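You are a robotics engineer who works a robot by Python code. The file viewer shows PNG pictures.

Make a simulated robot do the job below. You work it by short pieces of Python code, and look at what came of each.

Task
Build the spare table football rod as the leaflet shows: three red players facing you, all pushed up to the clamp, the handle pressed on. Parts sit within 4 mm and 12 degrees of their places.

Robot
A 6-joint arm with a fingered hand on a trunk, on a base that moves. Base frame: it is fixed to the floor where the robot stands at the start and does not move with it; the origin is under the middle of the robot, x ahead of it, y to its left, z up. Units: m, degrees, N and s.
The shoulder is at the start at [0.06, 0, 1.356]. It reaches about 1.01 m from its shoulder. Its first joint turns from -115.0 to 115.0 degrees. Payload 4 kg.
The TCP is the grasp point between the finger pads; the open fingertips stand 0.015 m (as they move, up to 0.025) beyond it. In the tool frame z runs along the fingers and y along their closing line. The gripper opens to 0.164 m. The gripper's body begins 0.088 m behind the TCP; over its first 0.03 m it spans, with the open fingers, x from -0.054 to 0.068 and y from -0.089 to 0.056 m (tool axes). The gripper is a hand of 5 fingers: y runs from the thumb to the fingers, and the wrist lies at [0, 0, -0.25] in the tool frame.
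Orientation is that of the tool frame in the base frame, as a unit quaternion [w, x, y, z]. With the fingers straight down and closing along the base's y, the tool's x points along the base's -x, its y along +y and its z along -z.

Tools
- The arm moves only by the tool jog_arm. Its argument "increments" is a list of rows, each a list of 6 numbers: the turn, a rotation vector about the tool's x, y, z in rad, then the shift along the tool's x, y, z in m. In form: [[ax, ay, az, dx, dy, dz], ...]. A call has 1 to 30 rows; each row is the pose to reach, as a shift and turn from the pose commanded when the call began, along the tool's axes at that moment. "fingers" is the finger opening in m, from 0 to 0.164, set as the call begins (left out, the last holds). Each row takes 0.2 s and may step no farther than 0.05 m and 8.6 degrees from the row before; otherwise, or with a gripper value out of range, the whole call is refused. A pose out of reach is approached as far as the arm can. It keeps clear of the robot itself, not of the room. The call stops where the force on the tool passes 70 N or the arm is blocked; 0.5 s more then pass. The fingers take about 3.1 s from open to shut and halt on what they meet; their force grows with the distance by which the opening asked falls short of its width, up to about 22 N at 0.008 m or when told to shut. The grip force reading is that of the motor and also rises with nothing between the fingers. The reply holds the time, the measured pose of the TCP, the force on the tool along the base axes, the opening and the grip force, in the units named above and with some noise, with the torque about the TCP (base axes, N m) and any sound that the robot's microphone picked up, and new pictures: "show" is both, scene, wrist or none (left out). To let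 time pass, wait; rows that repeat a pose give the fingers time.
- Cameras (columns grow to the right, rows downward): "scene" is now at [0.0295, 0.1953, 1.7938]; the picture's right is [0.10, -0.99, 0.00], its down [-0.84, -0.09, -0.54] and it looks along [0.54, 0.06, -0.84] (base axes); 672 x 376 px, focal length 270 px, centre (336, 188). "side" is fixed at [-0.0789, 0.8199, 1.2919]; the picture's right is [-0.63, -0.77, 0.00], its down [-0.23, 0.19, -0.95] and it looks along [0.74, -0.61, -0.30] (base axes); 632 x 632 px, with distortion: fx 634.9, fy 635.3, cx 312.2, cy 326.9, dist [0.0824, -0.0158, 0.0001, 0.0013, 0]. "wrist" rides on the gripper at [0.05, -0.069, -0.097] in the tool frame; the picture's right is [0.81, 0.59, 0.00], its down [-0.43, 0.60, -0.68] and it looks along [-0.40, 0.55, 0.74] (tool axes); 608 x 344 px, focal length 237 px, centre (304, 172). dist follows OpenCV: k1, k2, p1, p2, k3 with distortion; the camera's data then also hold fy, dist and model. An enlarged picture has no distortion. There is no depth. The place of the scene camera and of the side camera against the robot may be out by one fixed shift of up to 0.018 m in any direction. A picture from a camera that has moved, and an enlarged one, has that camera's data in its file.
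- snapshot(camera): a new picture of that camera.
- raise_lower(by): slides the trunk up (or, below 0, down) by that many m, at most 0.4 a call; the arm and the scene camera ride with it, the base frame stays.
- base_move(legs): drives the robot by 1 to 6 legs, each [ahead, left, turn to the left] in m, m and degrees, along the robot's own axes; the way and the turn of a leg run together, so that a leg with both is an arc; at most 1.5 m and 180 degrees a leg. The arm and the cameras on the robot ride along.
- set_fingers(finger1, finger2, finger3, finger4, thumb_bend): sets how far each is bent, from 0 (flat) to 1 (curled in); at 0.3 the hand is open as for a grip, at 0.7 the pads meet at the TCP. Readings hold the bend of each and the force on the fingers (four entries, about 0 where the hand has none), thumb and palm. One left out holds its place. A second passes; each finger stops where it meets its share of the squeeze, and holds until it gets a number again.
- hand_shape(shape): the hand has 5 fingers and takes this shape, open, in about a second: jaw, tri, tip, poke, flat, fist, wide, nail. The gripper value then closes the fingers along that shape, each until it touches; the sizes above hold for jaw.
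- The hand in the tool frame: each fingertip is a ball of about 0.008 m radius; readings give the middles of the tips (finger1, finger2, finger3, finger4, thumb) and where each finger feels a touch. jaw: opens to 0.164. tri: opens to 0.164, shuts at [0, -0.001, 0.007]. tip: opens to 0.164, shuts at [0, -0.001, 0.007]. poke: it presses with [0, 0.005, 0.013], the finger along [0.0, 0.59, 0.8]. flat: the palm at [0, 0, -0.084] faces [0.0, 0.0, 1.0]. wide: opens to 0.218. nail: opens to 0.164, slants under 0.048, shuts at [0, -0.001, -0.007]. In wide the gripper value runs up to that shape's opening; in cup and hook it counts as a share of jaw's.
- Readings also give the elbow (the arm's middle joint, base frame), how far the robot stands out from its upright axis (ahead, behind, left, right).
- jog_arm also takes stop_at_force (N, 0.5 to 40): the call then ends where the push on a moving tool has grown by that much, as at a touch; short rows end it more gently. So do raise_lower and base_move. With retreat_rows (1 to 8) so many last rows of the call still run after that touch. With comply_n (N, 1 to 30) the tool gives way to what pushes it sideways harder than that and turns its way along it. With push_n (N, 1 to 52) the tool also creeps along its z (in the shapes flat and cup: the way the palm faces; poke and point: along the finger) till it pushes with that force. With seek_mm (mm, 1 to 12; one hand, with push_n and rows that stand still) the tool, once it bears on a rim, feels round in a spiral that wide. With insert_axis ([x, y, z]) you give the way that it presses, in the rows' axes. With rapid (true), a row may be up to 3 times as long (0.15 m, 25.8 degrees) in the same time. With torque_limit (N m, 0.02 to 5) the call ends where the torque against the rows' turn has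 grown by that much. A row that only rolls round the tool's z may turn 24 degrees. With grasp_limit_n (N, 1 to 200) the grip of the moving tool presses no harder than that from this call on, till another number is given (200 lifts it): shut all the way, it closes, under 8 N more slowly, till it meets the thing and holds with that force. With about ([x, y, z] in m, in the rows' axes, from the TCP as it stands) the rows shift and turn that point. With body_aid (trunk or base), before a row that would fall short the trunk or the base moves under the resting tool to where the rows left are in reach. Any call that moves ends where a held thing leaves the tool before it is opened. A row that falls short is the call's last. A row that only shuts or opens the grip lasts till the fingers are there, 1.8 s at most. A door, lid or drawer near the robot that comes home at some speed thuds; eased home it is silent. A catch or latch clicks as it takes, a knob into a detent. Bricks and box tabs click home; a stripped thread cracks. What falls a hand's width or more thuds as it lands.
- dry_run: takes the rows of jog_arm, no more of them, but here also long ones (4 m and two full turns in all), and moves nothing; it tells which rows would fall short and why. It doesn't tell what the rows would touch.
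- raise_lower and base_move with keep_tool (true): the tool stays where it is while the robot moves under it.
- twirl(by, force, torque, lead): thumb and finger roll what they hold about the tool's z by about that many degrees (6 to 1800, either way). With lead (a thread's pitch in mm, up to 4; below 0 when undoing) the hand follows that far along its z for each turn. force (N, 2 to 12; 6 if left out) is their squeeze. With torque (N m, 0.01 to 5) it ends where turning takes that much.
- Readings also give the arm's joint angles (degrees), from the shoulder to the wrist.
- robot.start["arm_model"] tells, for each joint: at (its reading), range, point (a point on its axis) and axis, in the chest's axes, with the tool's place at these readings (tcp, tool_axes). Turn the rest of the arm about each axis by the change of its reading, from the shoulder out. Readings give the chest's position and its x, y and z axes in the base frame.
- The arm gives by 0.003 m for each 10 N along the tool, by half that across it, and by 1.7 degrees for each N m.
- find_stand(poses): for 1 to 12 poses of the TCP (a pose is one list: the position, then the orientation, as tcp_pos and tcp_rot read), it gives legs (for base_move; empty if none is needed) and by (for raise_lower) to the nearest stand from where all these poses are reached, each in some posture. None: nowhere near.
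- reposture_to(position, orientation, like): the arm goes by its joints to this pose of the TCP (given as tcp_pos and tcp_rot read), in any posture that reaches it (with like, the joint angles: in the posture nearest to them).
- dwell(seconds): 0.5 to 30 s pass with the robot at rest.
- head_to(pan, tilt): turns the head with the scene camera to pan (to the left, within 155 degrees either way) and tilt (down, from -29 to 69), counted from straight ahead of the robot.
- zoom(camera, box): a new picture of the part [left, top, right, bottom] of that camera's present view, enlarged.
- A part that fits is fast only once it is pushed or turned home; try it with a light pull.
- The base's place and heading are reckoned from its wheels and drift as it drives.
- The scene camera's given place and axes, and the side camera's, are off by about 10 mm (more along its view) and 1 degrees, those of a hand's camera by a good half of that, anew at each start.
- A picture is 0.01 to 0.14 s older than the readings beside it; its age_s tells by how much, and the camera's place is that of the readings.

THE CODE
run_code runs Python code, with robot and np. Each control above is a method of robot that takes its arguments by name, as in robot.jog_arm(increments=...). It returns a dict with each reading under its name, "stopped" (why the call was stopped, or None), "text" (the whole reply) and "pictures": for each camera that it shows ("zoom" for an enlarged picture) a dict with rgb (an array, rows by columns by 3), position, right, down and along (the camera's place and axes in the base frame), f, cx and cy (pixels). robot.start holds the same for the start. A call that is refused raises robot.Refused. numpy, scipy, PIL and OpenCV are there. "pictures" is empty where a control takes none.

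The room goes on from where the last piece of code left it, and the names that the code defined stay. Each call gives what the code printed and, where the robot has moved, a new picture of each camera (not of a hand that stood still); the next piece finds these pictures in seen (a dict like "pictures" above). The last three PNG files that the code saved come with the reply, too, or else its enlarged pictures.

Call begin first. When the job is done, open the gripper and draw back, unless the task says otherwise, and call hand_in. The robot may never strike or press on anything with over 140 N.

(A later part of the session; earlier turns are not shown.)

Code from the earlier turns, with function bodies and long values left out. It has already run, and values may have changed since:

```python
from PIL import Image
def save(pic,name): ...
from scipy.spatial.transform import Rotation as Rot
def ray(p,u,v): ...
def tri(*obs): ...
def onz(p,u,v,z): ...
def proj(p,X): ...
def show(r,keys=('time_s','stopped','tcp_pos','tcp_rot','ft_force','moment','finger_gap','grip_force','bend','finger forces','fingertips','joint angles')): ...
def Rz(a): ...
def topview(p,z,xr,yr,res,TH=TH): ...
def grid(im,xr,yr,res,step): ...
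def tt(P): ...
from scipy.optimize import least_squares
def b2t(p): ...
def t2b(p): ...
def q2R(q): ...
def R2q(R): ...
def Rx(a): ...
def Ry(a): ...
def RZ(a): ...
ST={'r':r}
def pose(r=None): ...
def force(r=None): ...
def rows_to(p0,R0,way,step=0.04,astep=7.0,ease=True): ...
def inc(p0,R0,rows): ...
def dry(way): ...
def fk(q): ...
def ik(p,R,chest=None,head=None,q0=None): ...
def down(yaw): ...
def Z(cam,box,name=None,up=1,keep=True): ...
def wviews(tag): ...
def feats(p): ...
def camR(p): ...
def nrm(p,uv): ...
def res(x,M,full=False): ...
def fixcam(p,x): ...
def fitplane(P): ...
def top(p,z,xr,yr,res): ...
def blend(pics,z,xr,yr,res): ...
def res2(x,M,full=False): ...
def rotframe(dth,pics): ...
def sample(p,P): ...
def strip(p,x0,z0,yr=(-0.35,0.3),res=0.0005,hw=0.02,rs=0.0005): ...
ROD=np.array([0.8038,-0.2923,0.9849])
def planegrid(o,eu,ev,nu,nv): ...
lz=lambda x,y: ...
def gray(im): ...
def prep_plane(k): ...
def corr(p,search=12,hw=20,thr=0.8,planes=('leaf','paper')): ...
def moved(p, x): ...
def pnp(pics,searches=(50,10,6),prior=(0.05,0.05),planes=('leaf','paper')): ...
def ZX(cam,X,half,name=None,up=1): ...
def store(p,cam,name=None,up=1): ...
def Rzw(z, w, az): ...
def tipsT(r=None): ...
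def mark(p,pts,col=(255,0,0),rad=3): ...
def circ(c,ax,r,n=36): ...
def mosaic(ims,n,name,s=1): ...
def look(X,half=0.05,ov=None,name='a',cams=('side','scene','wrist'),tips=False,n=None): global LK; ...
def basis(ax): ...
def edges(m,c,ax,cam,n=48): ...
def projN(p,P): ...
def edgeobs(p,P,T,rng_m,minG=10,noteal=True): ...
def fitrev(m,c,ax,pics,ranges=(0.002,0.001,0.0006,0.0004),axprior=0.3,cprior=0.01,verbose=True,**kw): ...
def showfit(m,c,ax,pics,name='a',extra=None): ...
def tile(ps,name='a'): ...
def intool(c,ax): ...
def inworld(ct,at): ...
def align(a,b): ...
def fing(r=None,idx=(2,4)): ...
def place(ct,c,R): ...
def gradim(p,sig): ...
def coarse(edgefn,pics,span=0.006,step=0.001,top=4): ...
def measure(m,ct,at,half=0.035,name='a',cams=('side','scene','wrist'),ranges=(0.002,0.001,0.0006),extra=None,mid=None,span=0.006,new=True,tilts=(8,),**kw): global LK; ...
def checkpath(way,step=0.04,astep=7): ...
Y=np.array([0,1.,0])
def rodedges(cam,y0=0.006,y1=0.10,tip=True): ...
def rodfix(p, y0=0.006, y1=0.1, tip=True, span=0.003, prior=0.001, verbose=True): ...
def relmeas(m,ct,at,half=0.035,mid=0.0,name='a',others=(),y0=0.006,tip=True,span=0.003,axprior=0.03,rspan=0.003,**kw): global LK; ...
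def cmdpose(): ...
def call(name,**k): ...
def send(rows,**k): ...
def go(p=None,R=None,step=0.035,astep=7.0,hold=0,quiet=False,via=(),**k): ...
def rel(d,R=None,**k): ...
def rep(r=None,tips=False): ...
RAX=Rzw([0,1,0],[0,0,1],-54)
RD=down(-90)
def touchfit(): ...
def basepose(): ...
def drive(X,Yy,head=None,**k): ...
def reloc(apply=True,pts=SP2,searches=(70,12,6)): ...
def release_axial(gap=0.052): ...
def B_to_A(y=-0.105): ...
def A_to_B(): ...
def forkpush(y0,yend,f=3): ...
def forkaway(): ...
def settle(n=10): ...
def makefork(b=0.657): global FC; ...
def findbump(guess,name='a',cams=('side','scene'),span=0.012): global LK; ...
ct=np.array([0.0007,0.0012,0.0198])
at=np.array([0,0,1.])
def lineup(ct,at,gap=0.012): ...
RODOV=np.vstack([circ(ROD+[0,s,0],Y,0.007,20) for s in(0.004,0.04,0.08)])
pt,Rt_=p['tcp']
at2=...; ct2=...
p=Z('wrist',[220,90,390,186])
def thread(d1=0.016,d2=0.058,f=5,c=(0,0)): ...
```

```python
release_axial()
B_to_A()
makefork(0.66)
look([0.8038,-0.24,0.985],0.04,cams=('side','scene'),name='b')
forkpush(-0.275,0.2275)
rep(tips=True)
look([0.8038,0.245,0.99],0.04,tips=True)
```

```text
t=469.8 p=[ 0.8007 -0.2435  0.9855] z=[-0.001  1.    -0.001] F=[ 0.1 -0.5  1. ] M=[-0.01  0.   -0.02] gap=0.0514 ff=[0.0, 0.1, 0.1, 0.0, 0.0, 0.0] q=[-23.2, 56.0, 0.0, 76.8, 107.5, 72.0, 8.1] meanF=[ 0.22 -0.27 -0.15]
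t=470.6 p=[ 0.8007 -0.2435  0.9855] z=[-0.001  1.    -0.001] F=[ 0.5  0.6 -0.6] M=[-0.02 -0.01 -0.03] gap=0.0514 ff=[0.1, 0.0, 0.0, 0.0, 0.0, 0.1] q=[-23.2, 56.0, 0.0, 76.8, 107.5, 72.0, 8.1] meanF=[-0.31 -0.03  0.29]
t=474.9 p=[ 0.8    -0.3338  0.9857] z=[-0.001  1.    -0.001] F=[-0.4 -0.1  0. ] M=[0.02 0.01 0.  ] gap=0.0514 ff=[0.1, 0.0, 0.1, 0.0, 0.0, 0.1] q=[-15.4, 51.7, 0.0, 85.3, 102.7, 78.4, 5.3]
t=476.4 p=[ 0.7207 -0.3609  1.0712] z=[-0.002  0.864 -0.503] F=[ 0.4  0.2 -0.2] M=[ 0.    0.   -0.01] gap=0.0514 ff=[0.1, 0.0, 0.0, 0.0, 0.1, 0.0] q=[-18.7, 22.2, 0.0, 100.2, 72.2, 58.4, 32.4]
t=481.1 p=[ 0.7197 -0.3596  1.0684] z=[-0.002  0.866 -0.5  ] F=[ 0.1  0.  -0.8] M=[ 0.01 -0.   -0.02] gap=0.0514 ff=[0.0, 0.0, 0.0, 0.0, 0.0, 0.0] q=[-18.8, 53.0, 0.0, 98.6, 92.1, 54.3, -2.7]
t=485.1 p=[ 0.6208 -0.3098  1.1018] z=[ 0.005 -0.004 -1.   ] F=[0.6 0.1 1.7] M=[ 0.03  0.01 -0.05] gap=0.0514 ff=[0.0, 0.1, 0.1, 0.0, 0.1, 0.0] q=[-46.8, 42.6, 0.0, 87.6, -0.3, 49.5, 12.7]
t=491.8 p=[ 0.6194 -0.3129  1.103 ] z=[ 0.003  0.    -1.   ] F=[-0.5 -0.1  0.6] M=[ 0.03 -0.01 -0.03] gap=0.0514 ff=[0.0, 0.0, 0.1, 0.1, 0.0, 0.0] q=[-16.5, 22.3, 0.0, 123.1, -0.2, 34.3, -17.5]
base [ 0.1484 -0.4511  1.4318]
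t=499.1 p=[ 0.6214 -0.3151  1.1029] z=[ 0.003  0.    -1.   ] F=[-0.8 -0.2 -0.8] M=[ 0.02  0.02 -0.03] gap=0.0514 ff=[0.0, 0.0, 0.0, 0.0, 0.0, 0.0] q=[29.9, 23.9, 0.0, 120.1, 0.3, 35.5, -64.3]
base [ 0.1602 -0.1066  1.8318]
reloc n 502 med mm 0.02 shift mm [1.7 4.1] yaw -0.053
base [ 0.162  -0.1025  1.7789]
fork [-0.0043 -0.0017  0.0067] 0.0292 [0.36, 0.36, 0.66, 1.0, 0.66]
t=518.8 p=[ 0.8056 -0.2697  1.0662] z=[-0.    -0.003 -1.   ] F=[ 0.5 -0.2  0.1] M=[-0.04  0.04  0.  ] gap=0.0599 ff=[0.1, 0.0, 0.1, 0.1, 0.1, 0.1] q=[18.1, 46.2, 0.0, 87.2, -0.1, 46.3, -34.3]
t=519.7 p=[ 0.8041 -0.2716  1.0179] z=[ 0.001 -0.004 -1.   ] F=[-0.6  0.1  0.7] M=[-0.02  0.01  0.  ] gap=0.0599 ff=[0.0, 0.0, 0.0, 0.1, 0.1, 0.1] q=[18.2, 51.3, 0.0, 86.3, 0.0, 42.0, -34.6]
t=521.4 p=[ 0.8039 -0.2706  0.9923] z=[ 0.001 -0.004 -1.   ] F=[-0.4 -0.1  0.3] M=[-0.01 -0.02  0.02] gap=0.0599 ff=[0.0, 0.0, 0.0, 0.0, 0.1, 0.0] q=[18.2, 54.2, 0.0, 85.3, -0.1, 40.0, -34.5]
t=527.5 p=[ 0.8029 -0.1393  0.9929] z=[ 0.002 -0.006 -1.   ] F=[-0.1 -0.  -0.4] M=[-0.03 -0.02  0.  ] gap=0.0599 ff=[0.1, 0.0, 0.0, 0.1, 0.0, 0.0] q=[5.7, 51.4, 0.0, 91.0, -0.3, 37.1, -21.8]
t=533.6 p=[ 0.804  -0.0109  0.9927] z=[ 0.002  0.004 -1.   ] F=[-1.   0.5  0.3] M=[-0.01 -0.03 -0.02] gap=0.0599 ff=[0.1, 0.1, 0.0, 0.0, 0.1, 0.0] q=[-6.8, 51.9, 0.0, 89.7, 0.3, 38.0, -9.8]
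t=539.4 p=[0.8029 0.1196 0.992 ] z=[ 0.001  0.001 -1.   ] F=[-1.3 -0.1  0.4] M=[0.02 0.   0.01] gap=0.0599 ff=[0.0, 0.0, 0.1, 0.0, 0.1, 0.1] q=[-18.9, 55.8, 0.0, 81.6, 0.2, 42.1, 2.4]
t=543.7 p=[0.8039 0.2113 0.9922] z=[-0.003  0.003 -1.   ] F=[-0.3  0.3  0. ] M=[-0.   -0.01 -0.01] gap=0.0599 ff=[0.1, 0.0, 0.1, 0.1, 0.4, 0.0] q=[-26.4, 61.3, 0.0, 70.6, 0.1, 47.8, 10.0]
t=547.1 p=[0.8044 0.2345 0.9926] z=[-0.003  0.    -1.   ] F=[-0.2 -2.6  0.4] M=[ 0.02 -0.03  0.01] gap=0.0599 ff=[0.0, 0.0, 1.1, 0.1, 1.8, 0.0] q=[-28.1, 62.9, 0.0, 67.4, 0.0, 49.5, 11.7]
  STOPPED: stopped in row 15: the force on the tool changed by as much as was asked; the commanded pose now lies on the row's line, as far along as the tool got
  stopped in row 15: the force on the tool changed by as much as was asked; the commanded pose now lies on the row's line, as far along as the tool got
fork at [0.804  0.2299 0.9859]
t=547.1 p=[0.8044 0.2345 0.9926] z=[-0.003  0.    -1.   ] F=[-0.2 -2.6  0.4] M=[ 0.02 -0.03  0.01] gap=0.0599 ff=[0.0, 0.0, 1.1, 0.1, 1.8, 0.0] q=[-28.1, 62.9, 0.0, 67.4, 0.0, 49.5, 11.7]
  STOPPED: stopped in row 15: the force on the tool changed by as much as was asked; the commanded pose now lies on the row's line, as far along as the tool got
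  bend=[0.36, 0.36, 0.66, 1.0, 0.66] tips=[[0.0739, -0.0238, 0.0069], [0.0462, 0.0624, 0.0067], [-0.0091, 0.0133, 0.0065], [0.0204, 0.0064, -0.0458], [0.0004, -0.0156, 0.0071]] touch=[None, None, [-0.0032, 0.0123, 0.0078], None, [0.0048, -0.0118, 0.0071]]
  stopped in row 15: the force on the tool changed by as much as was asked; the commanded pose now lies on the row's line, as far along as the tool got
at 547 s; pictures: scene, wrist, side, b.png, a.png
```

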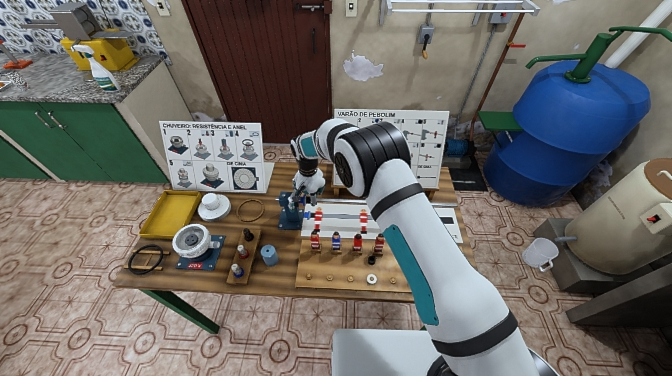

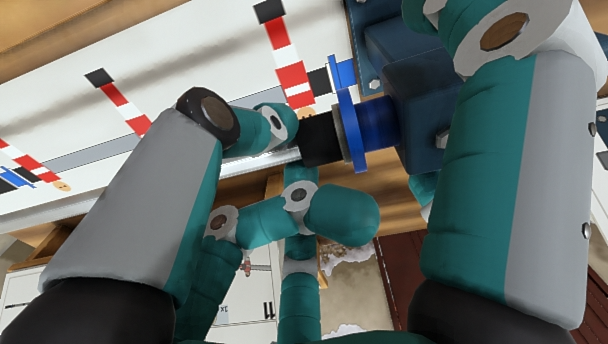

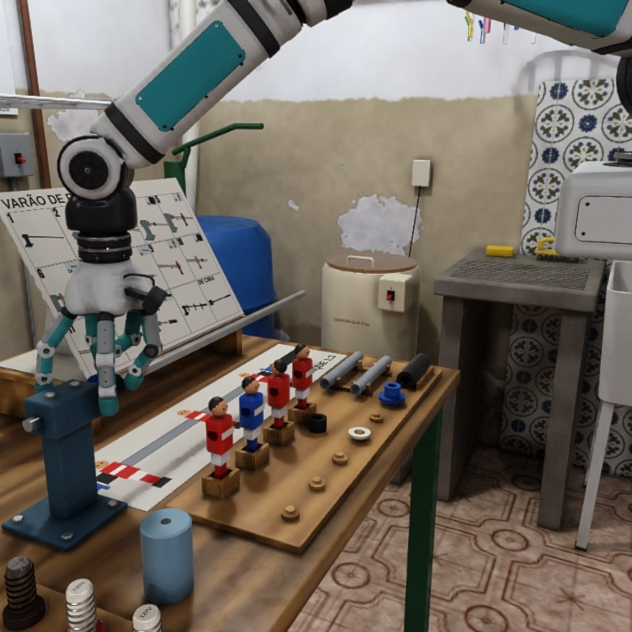

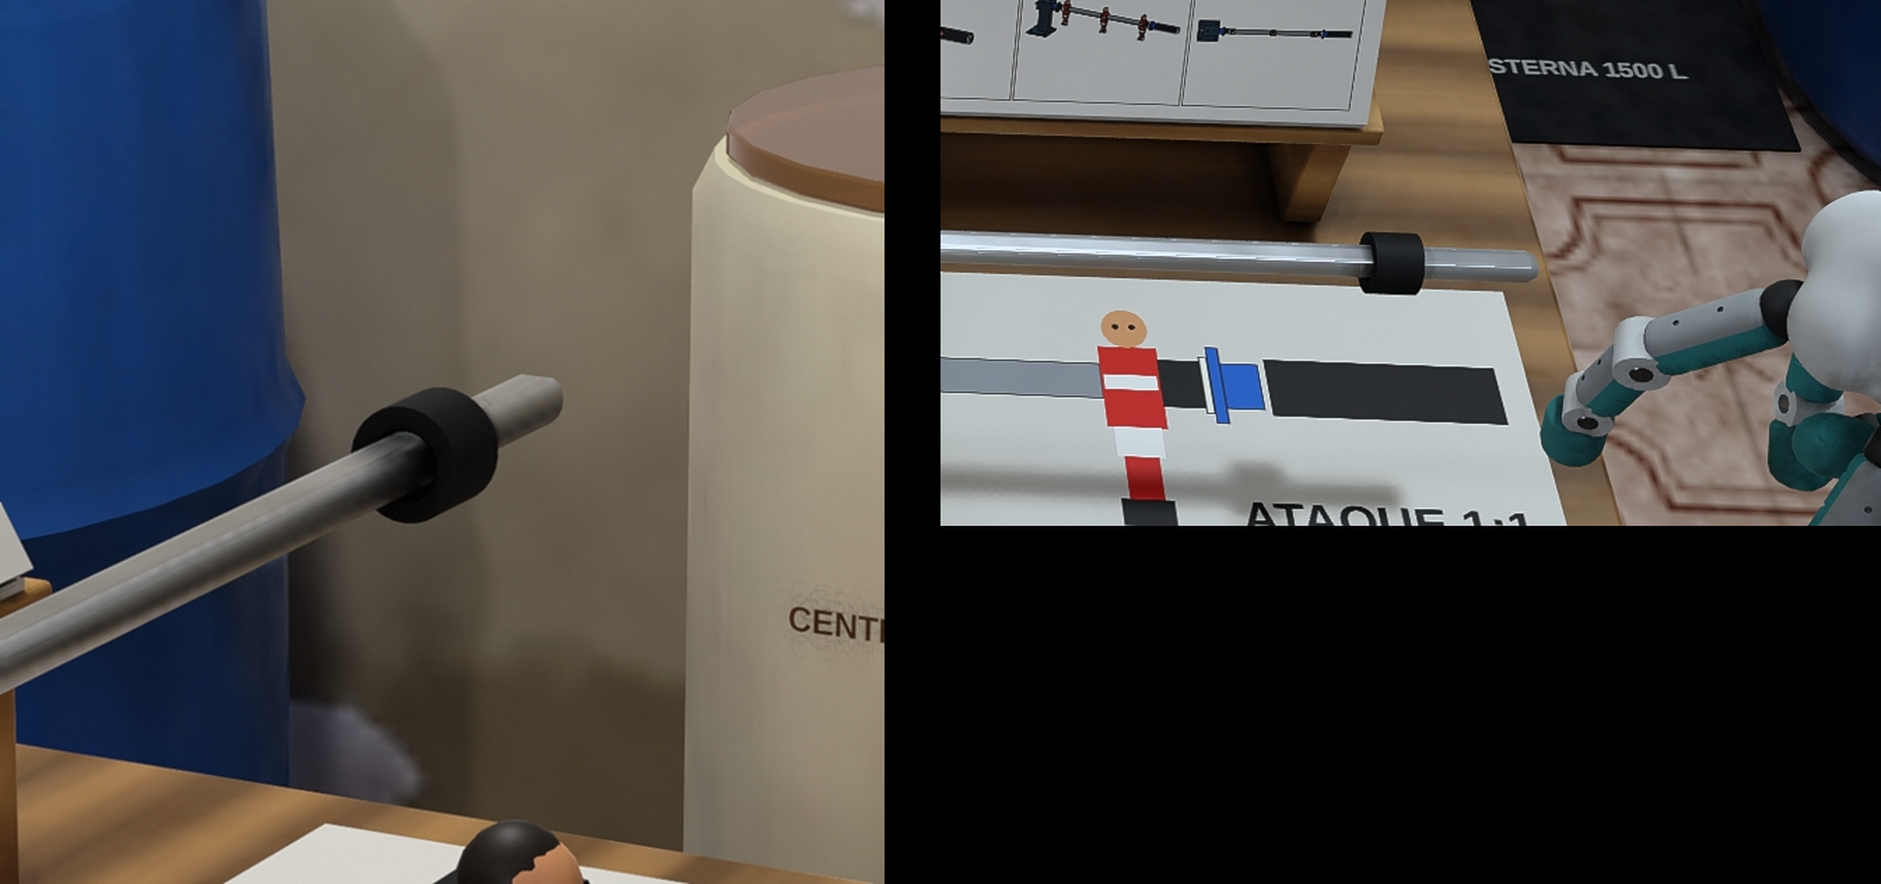

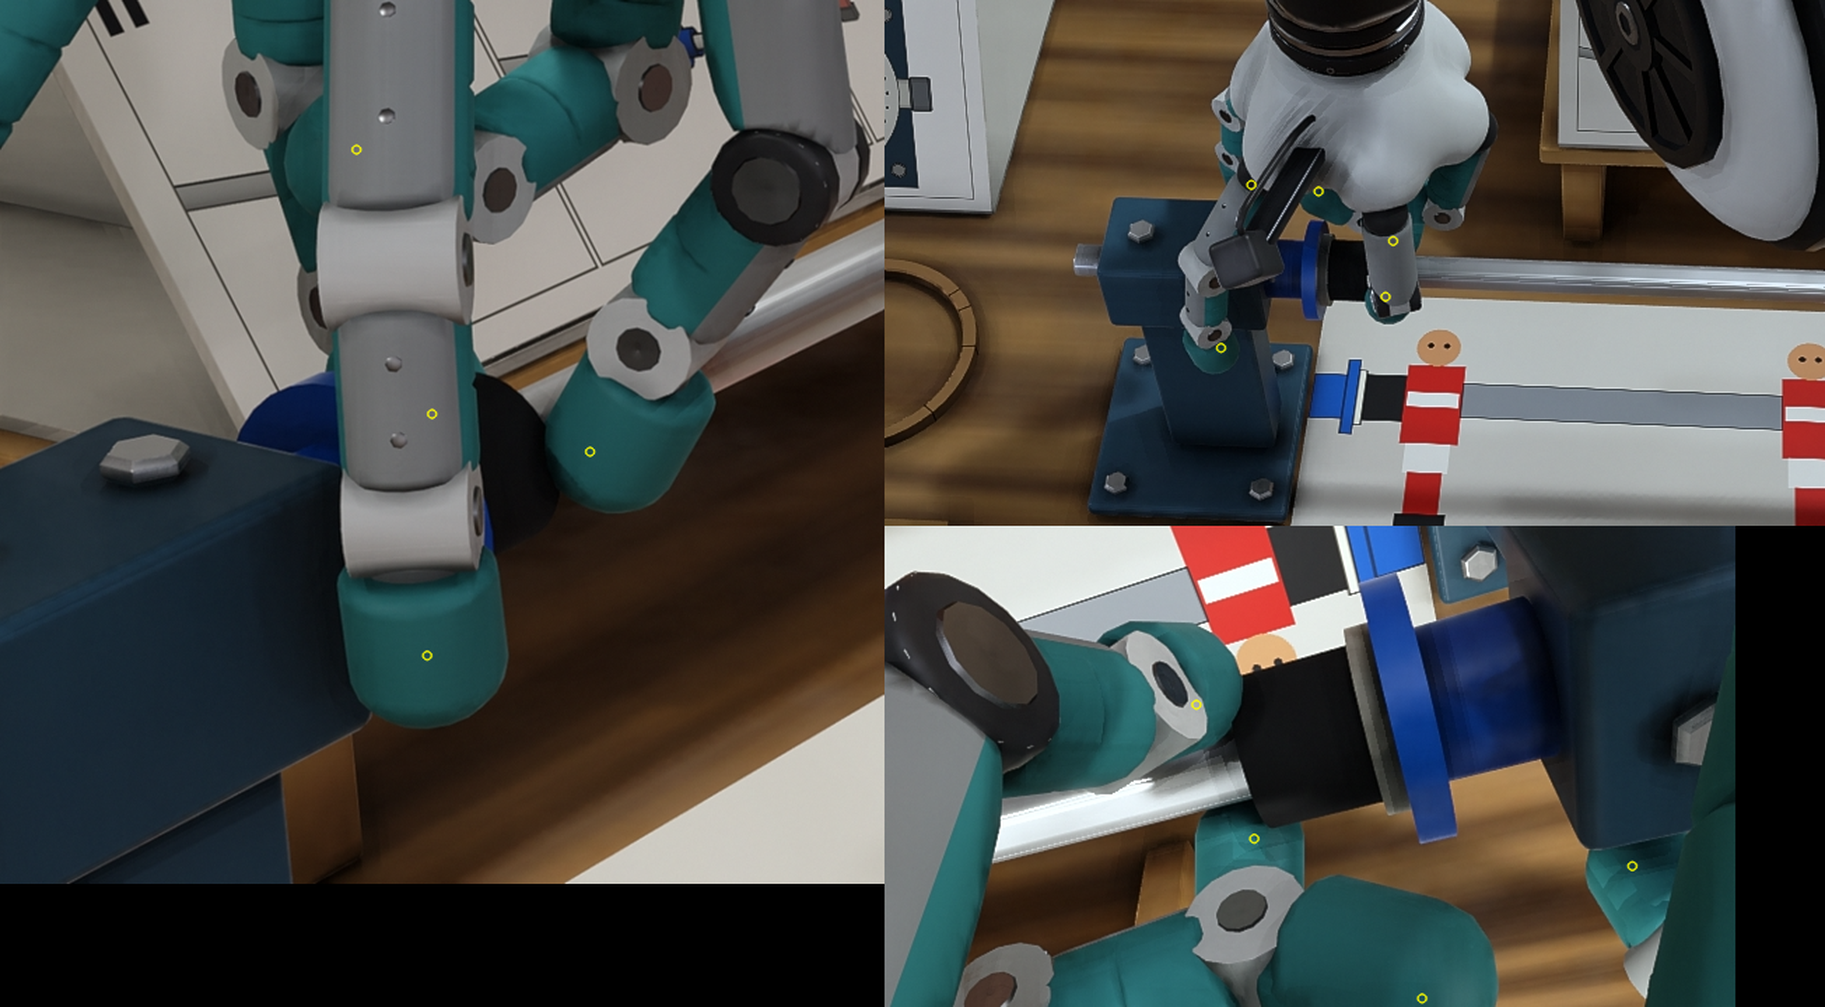

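```python
forkaway()
go([0.58,0.13,1.07],down(-30),via=[(np.array([0.70,0.2,1.10]),down(-60))])
call('hand_shape',shape='tri');settle()
PM=dict(boxes=[((0,0,-0.003),(0.012,0.014,0.023),0.003),((0,0,-0.034),(0.009,0.011,0.008),0.002),((0,0,-0.054),(0.006,0.008,0.012),0.001),((0,0,-0.072),(0.010,0.012,0.007),0.001)],head=((0,0,0.031),0.011),hole=0.0078,flat=0.006)
def pedges(c,R,cam,foot=True,pm=None):
    pm=pm or PM;cl=R.T@(cam-c);P=[];T=[];I=np.eye(3);bx=pm['boxes'] if foot else pm['boxes'][:3]
    for o,h,rho in bx:
        o=np.array(o);h=np.array(h)
        for k in range(3):
            i,j=[a for a in range(3) if a!=k]
            for si in(1,-1):
                for sj in(1,-1):
                    e=o+si*(h[i]-rho)*I[i]+sj*(h[j]-rho)*I[j];v=cl-e;n=np.cross(I[k],v);n/=np.linalg.norm(n)
                    for sg in(1,-1):
                        if sg*n[i]*si>=0 and sg*n[j]*sj>=0:
                            ss=np.arange(-(h[k]-rho),h[k]-rho+1e-9,0.001);P.append(e+sg*n*rho+ss[:,None]*I[k]);T.append(np.tile(I[k],(len(ss),1)))
    hc,hr=np.array(pm['head'][0]),pm['head'][1];v=cl-hc;D=np.linalg.norm(v);a,b,v=basis(v);t=np.linspace(0,2*np.pi,48,endpoint=False)
    P.append(hc+v*hr*hr/D+hr*np.sqrt(1-(hr/D)**2)*(np.cos(t)[:,None]*a+np.sin(t)[:,None]*b));T.append(-np.sin(t)[:,None]*a+np.cos(t)[:,None]*b)
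    hy=pm['boxes'][0][1][1];hx=pm['boxes'][0][1][0]
    for sg in(1,-1):
        if sg*cl[1]>hy+0.12*np.linalg.norm(cl):
            Q=np.c_[pm['hole']*np.cos(t),0*t+sg*hy,pm['hole']*np.sin(t)];TT=np.c_[-np.sin(t),0*t,np.cos(t)];k=Q[:,2]>pm['flat'];Q[k,2]=pm['flat'];TT[k]=[1,0,0];P.append(Q);T.append(TT)
    if cl[0]<-hx-0.1*np.linalg.norm(cl):
        ss=np.arange(-0.011,0.0111,0.001)
        for z in pm.get('stripe',(0.0045,-0.0045)): P.append(np.c_[0*ss-hx-0.0005,ss,0*ss+z]);T.append(np.tile(I[1],(len(ss),1)))
    P=np.vstack(P);T=np.vstack(T);d=cl-P;d/=np.linalg.norm(d,axis=1)[:,None];Q=P[:,None]+d[:,None]*np.linspace(0.0006,0.08,70)[None,:,None];hid=(np.linalg.norm(Q-hc,axis=-1)<hr-0.0002).any(1)
    for o,h,rho in bx: hid|=(np.linalg.norm(np.maximum(abs(Q-np.array(o))-(np.array(h)-rho),0),axis=-1)<rho-0.0002).any(1)
    if not foot: hid|=P[:,2]<-0.056
    return c+P[~hid]@R.T,T[~hid]@R.T
def fit6(efn,c,R,pics,ranges=(0.002,0.001,0.0006),rprior=0.2,cprior=0.01,verbose=True,**kw):
    c=np.array(c,float);c0,R0=c.copy(),R.copy()
    for rg in ranges:
      for it in range(2):
        O=[]
        for p in pics:
            P,T=efn(c,R,p['position']);ok,uv,nn,sc=edgeobs(p,P,T,rg,**kw);O.append((p,P[ok]-c,uv[ok],nn[ok],sc))
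        def f(x):
            Q=Rot.from_rotvec(x[3:]).as_matrix()
            o=[((projN(p,c+x[:3]+P@Q.T)[0]-uv)*nn).sum(1)/sc*1000 for p,P,uv,nn,sc in O]
            return np.r_[np.concatenate(o),(c+x[:3]-c0)/cprior*0.15,Rot.from_matrix(Q@R@R0.T).as_rotvec()/rprior*0.15]
        x=least_squares(f,np.zeros(6),loss='cauchy',f_scale=max(0.15,rg*250),x_scale=[1e-3]*3+[0.05]*3).x
        e=f(x)[:-6];c=c+x[:3];R=Rot.from_rotvec(x[3:]).as_matrix()@R
    if verbose: print('fit',c,'rot',np.degrees(Rot.from_matrix(R).as_rotvec()).round(1),'n',[len(o[1]) for o in O],'med',np.median(abs(e)).round(3))
    return c,R
P1=np.array([0.668,0.2145,0.9385])
LK={k:ZX(k,P1-[0,0,0.005],0.055) for k in('side','scene','wrist')};pics=list(LK.values())
efn=lambda c,R,cam:pedges(c,R,cam,foot=False)
c,R=fit6(efn,P1,np.eye(3),pics,ranges=(0.003,0.002,0.001))
tile([mark(p,efn(c,R,p['position'])[0],(0,255,0),rad=1) for p in pics])
```

```text
t=548.3 p=[0.8039 0.2302 0.9935] z=[-0.003  0.003 -1.   ] F=[ 0.4 -0.2  0.2] M=[-0.02  0.01  0.01] gap=0.0599 ff=[0.1, 0.1, 0.1, 0.1, 0.0, 0.1] q=[-27.8, 62.5, 0.0, 68.3, 0.1, 48.9, 11.4]
  STOPPED: stopped in row 4: the held thing left the tool; the commanded pose is now the measured one
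  stopped in row 4: the held thing left the tool; the commanded pose is now the measured one
t=550.6 p=[0.8046 0.2222 1.0825] z=[-0.001  0.004 -1.   ] F=[ 0.3 -0.9 -0.8] M=[-0.01  0.   -0.02] gap=0.0599 ff=[0.1, 0.0, 0.0, 0.0, 0.0, 0.1] q=[-27.3, 53.0, 0.0, 71.8, 0.1, 54.9, 10.8]
t=552.8 p=[0.5794 0.1285 1.0705] z=[-0.    -0.004 -1.   ] F=[ 0.7 -0.2 -0.3] M=[ 0.01  0.05 -0.02] gap=0.0599 ff=[0.1, 0.1, 0.1, 0.1, 0.0, 0.0] q=[-31.1, 25.4, 0.0, 125.1, -0.4, 29.3, -27.1]
fit [0.6686 0.2134 0.9394] rot [ 0.1 -1.9  3.1] n [256, 191, 273] med 0.322
at 556 s; pictures: scene, wrist, side, a.png
```

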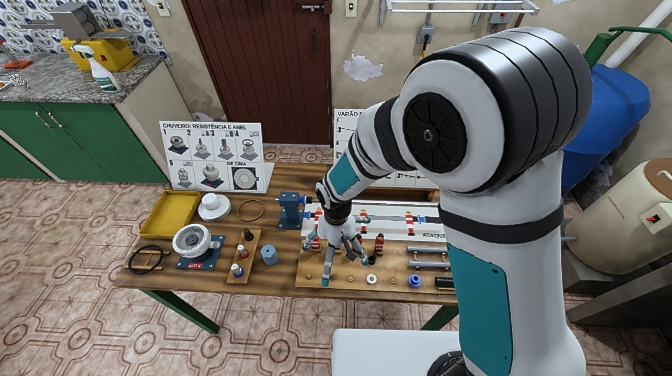

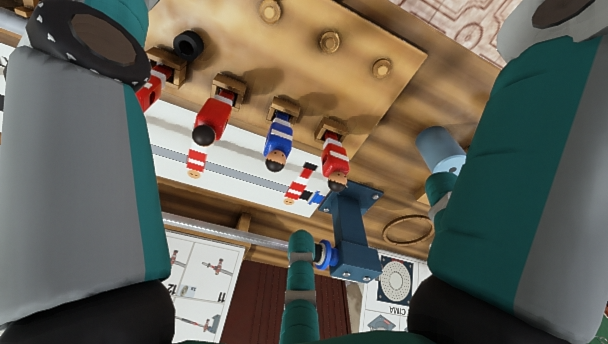

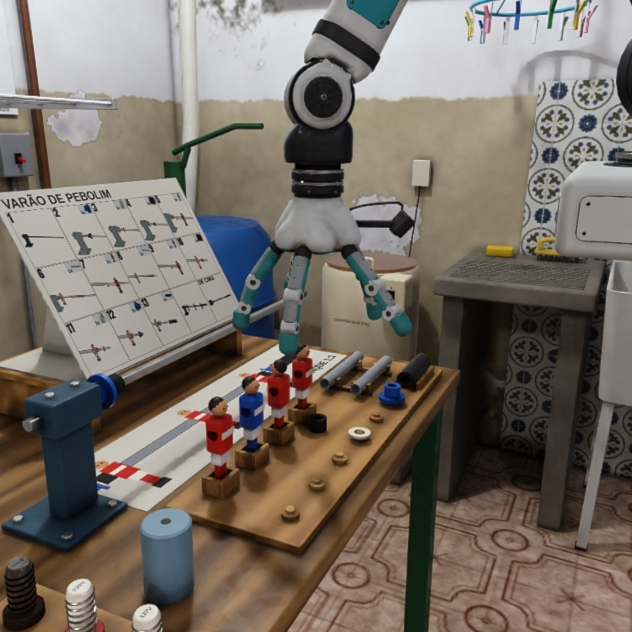

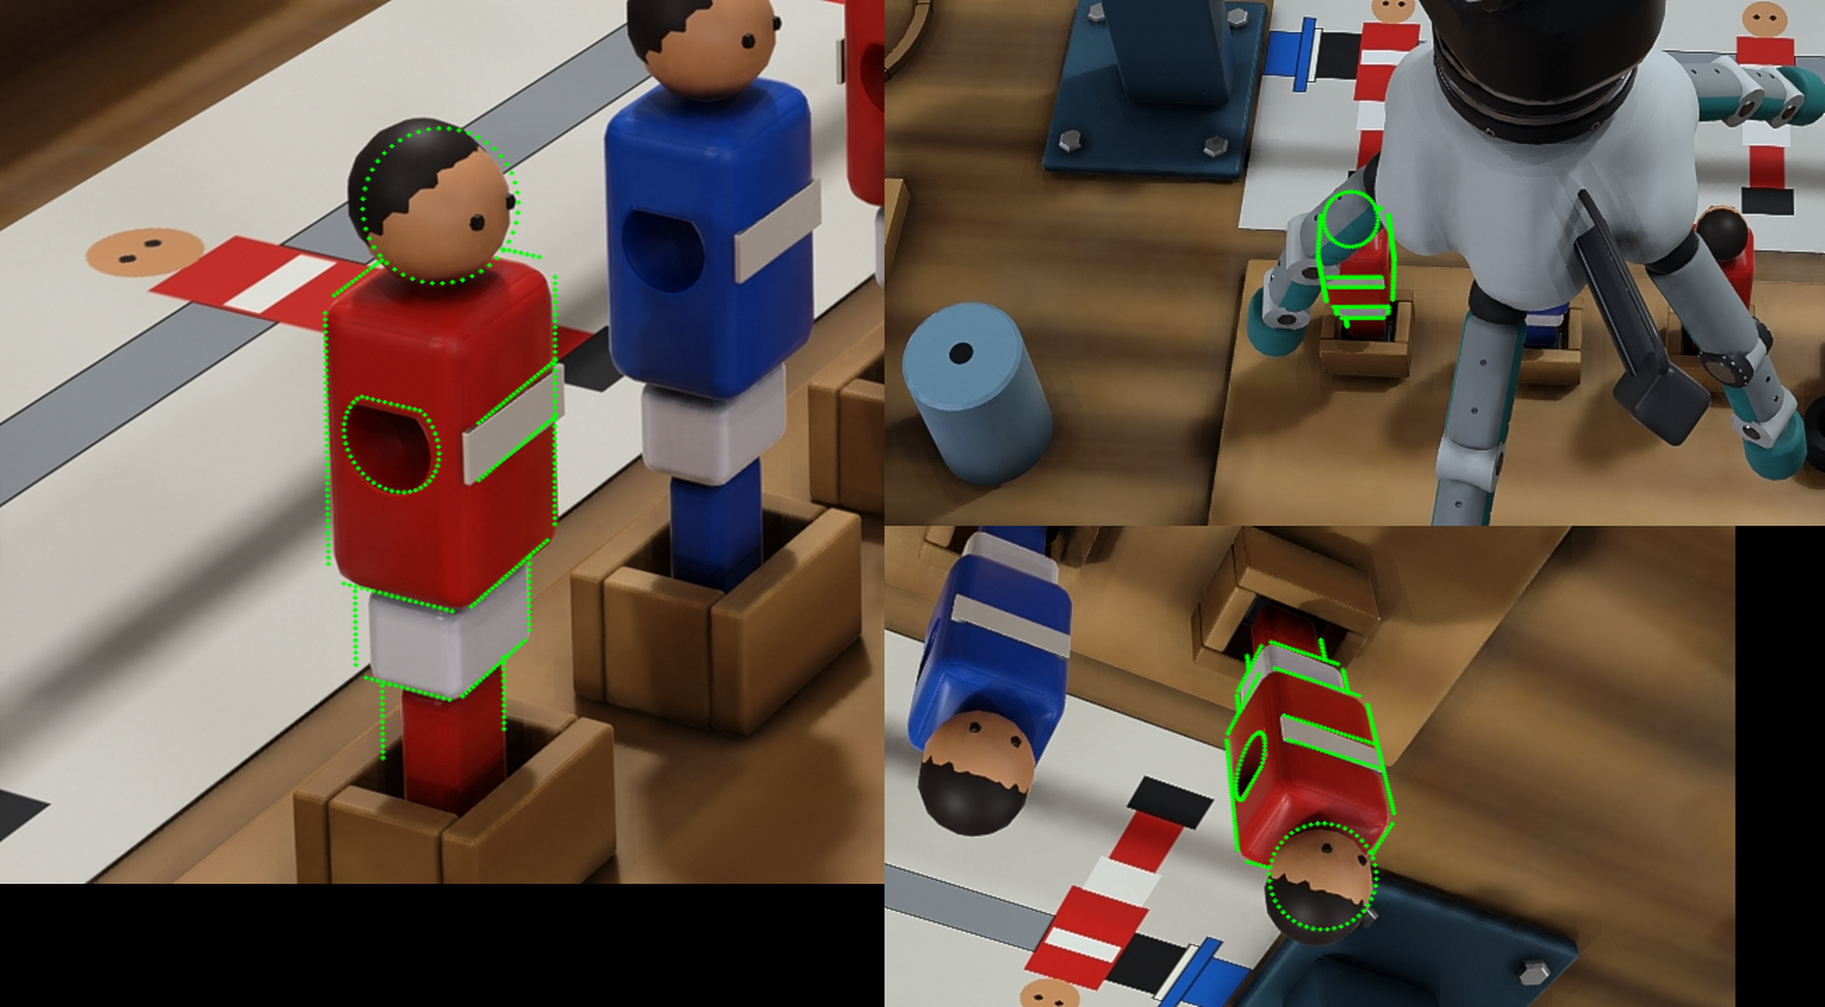

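```python
PM=dict(boxes=[((0,0,-0.003),(0.011,0.014,0.023),0.003),((0,0,-0.033),(0.007,0.011,0.007),0.002),((0,0,-0.053),(0.004,0.008,0.013),0.001),((0,0,-0.072),(0.010,0.012,0.007),0.001)],head=((0,0,0.0312),0.0115),hole=0.0075,flat=0.0055,stripe=(0.004,-0.004))
c,R=fit6(efn,P1,np.eye(3),[LK['side'],LK['wrist']],ranges=(0.002,0.001,0.0006),rprior=0.02)
tile([mark(p,efn(c,R,p['position'])[0],(0,255,0),rad=1) for p in pics])
```

```text
fit [0.6686 0.2131 0.938 ] rot [ 1.   0.5 -1.2] n [257, 244] med 0.254
at 556 s; pictures: a.png
```

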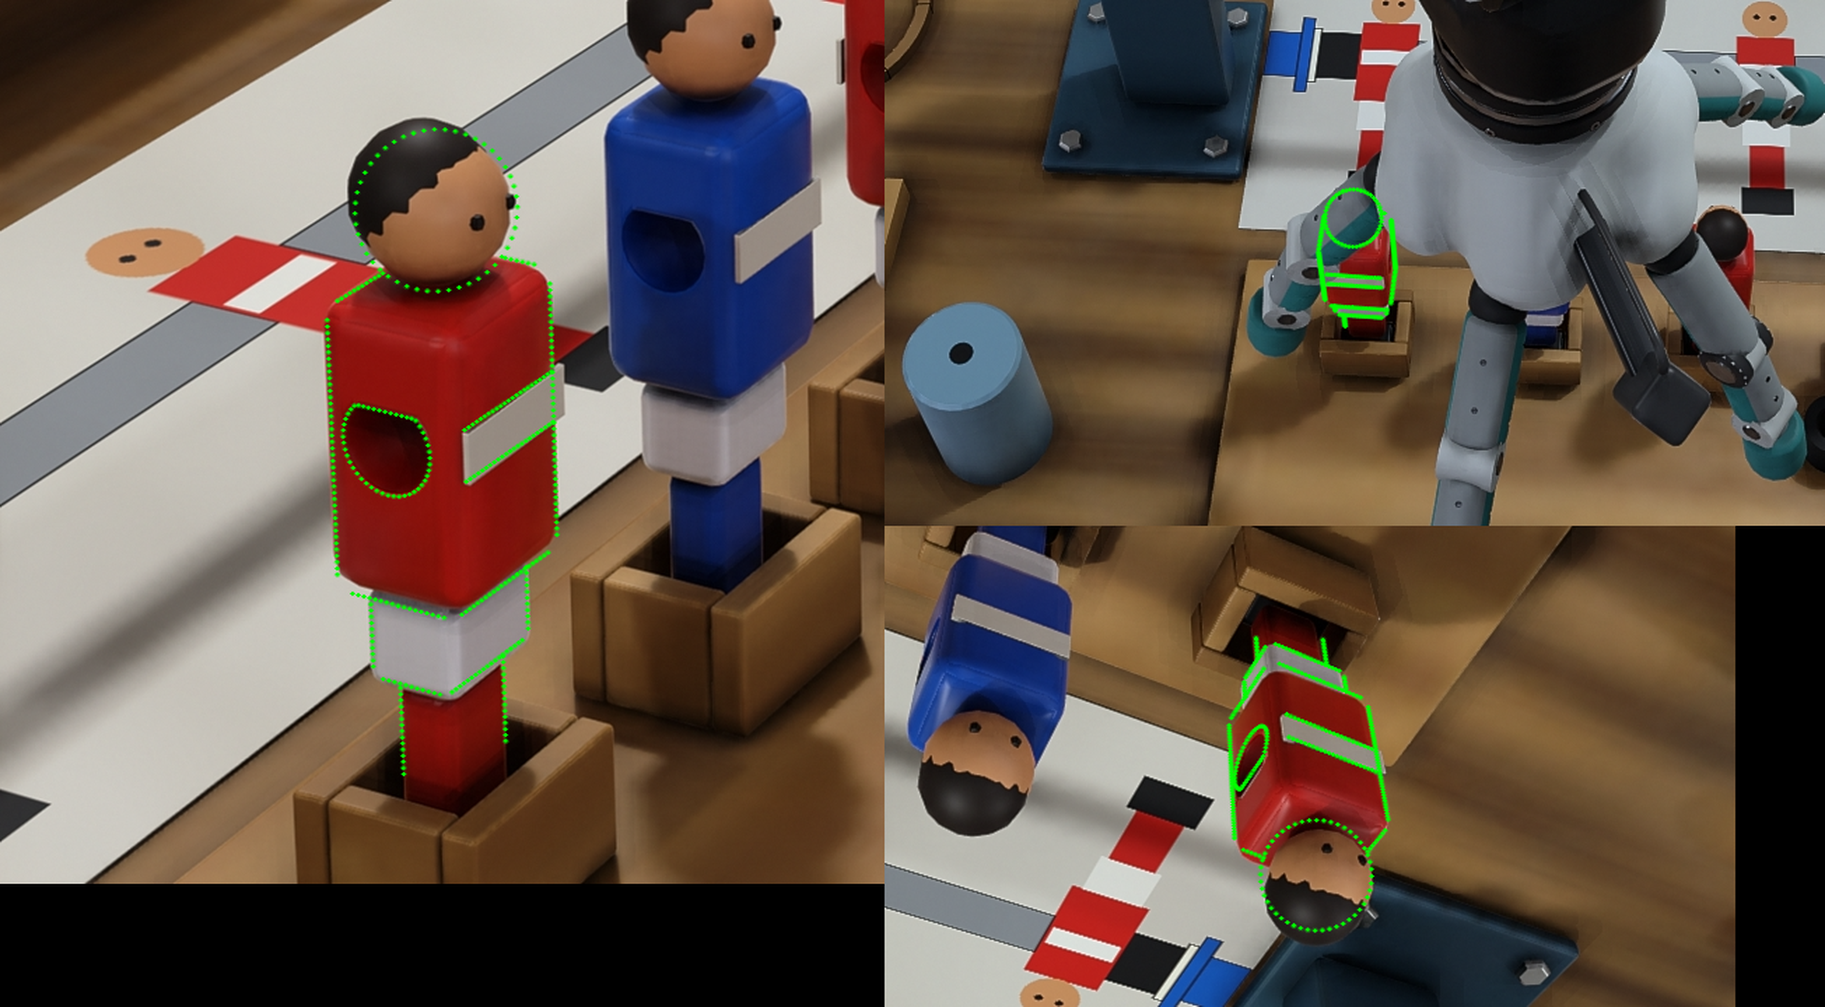

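```python
PM['head']=((0.001,0,0.0318),0.0115);PM['boxes'][1]=((0,0,-0.0335),(0.007,0.011,0.0075),0.002)
P1=np.array([0.6686,0.2135,0.939])
go([P1[0],P1[1],1.07],RD,fingers=0.052);settle()
go([P1[0]-0.001,P1[1],1.01],RD,step=0.02)
go([P1[0]-0.001,P1[1],P1[2]+0.007+0.003],RD,step=0.004,stop_at_force=3);call('dwell',seconds=0.6);rep(tips=True);print(tipsT())
LK={k:ZX(k,P1,0.07) for k in('side','scene','wrist')};pics=list(LK.values())
tile([mark(mark(p,efn(P1,np.eye(3),p['position'])[0],(0,255,0),rad=1),tipsT(),(255,255,0)) for p in pics])
```

```text
t=558.3 p=[0.6685 0.2136 1.0692] z=[-0.001 -0.006 -1.   ] F=[-0.2  0.3 -0.7] M=[-0.01  0.03  0.  ] gap=0.0562 ff=[0.1, 0.1, 0.0, 0.0, 0.0, 0.0] q=[-33.6, 38.2, 0.0, 101.4, -0.4, 40.3, 35.9]
t=561.1 p=[0.668  0.2128 1.0089] z=[ 0.    -0.004 -1.   ] F=[-0.5 -0.1  0. ] M=[-0.   -0.01  0.01] gap=0.0526 ff=[0.1, 0.1, 0.0, 0.0, 0.0, 0.1] q=[-33.5, 45.4, 0.0, 99.9, -0.5, 34.5, 35.7]
t=564.8 p=[0.6682 0.2135 0.9496] z=[ 0.002 -0.006 -1.   ] F=[ 0.7 -0.9  0.6] M=[-0.02  0.01  0.03] gap=0.0526 ff=[0.1, 0.1, 0.0, 0.0, 0.0, 0.0] q=[-33.5, 53.1, 0.0, 97.1, -0.5, 29.7, 35.8]
t=565.4 p=[0.6683 0.2134 0.9495] z=[ 0.002 -0.006 -1.   ] F=[ 0.1 -0.8 -0.2] M=[0. 0. 0.] gap=0.0526 ff=[0.0, 0.0, 0.1, 0.1, 0.1, 0.0] q=[-33.5, 53.1, 0.0, 97.1, -0.5, 29.7, 35.8]
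  bend=[0.0, 0.57, 0.57, 0.0, 0.57] tips=[[0.1117, -0.0362, -0.0096], [0.0198, 0.0285, 0.007], [-0.0203, 0.0279, 0.0057], [-0.1128, -0.0371, -0.0115], [-0.0009, -0.0343, 0.0066]] touch=None meanF=[0.06 0.38 0.12]
[[0.6322 0.3252 0.9584]
 [0.6968 0.2331 0.9424]
 [0.6962 0.193  0.944 ]
 [0.631  0.1007 0.9616]
 [0.634  0.2125 0.9429]]
at 565 s; pictures: scene, wrist, side, a.png
```

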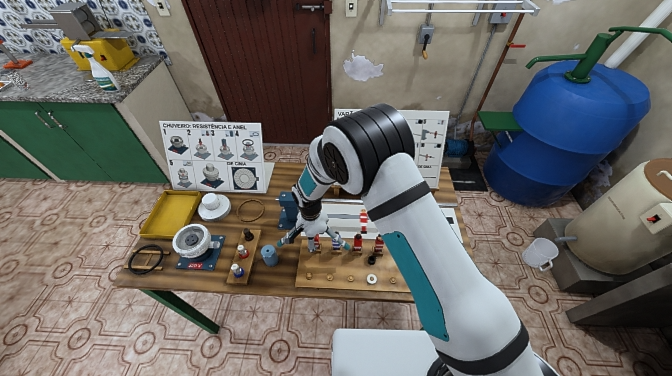

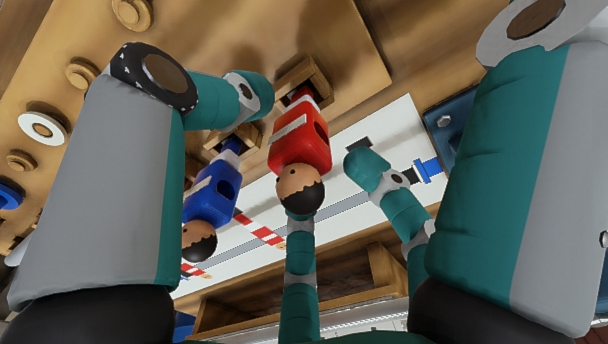

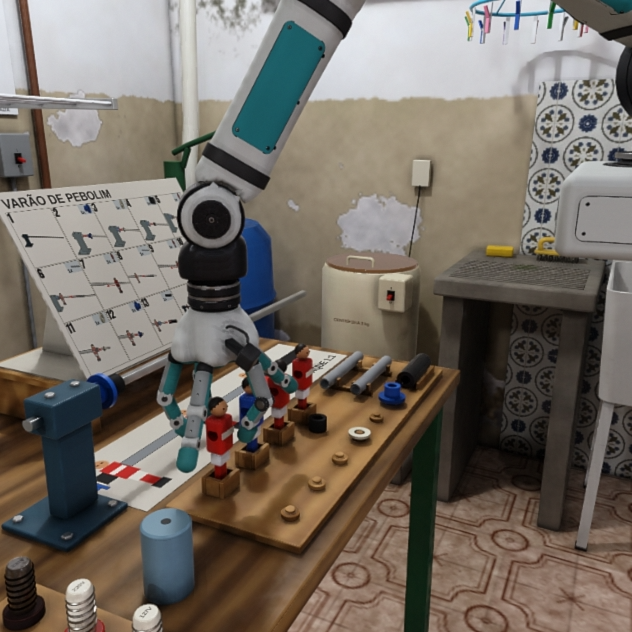

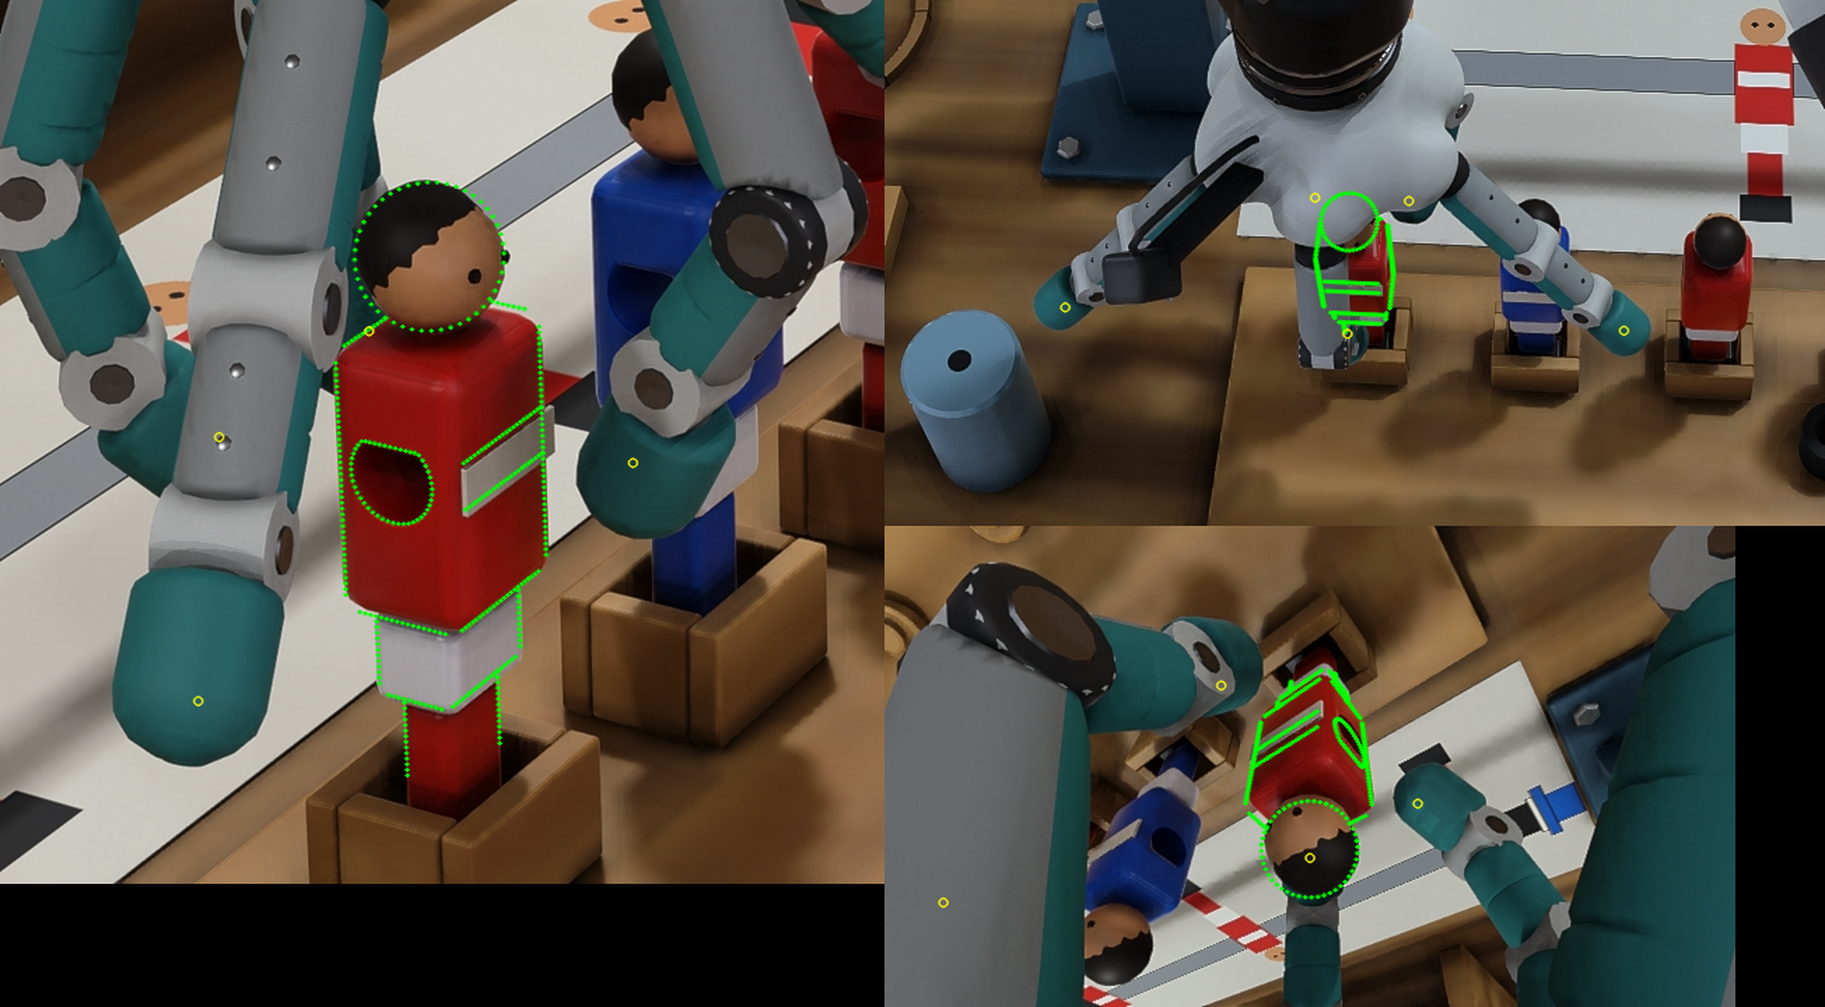

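```python
import inspect
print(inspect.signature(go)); print(PM, P1)
r=go(hold=2,fingers=0.0,grasp_limit_n=10)
settle(); rep(tips=True)
look([0.6686,0.2135,0.94],0.07,name='a',tips=True)
```

```text
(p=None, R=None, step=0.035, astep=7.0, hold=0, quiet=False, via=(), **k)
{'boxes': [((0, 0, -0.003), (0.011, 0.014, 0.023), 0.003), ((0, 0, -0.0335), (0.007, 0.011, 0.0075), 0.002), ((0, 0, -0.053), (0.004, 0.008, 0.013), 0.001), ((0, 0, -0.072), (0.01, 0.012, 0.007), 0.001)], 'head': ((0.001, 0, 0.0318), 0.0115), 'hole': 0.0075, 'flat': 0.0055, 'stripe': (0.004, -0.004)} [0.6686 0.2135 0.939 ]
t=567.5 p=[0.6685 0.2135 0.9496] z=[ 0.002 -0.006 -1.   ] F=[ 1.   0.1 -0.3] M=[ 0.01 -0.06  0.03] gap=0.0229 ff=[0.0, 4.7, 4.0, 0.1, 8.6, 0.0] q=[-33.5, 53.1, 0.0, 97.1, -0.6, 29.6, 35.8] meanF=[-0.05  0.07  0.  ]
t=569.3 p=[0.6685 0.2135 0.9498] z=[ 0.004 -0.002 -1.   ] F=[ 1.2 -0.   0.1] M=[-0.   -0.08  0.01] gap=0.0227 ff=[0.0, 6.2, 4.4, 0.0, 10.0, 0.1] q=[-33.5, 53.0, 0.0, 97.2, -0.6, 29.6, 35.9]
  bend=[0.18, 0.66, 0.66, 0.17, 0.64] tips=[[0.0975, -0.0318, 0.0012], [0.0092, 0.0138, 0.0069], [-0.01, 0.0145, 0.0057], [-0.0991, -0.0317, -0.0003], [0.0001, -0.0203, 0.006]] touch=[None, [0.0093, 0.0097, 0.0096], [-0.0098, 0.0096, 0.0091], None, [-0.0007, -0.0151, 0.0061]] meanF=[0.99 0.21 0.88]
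at 569 s; pictures: scene, wrist, side, a.png
```

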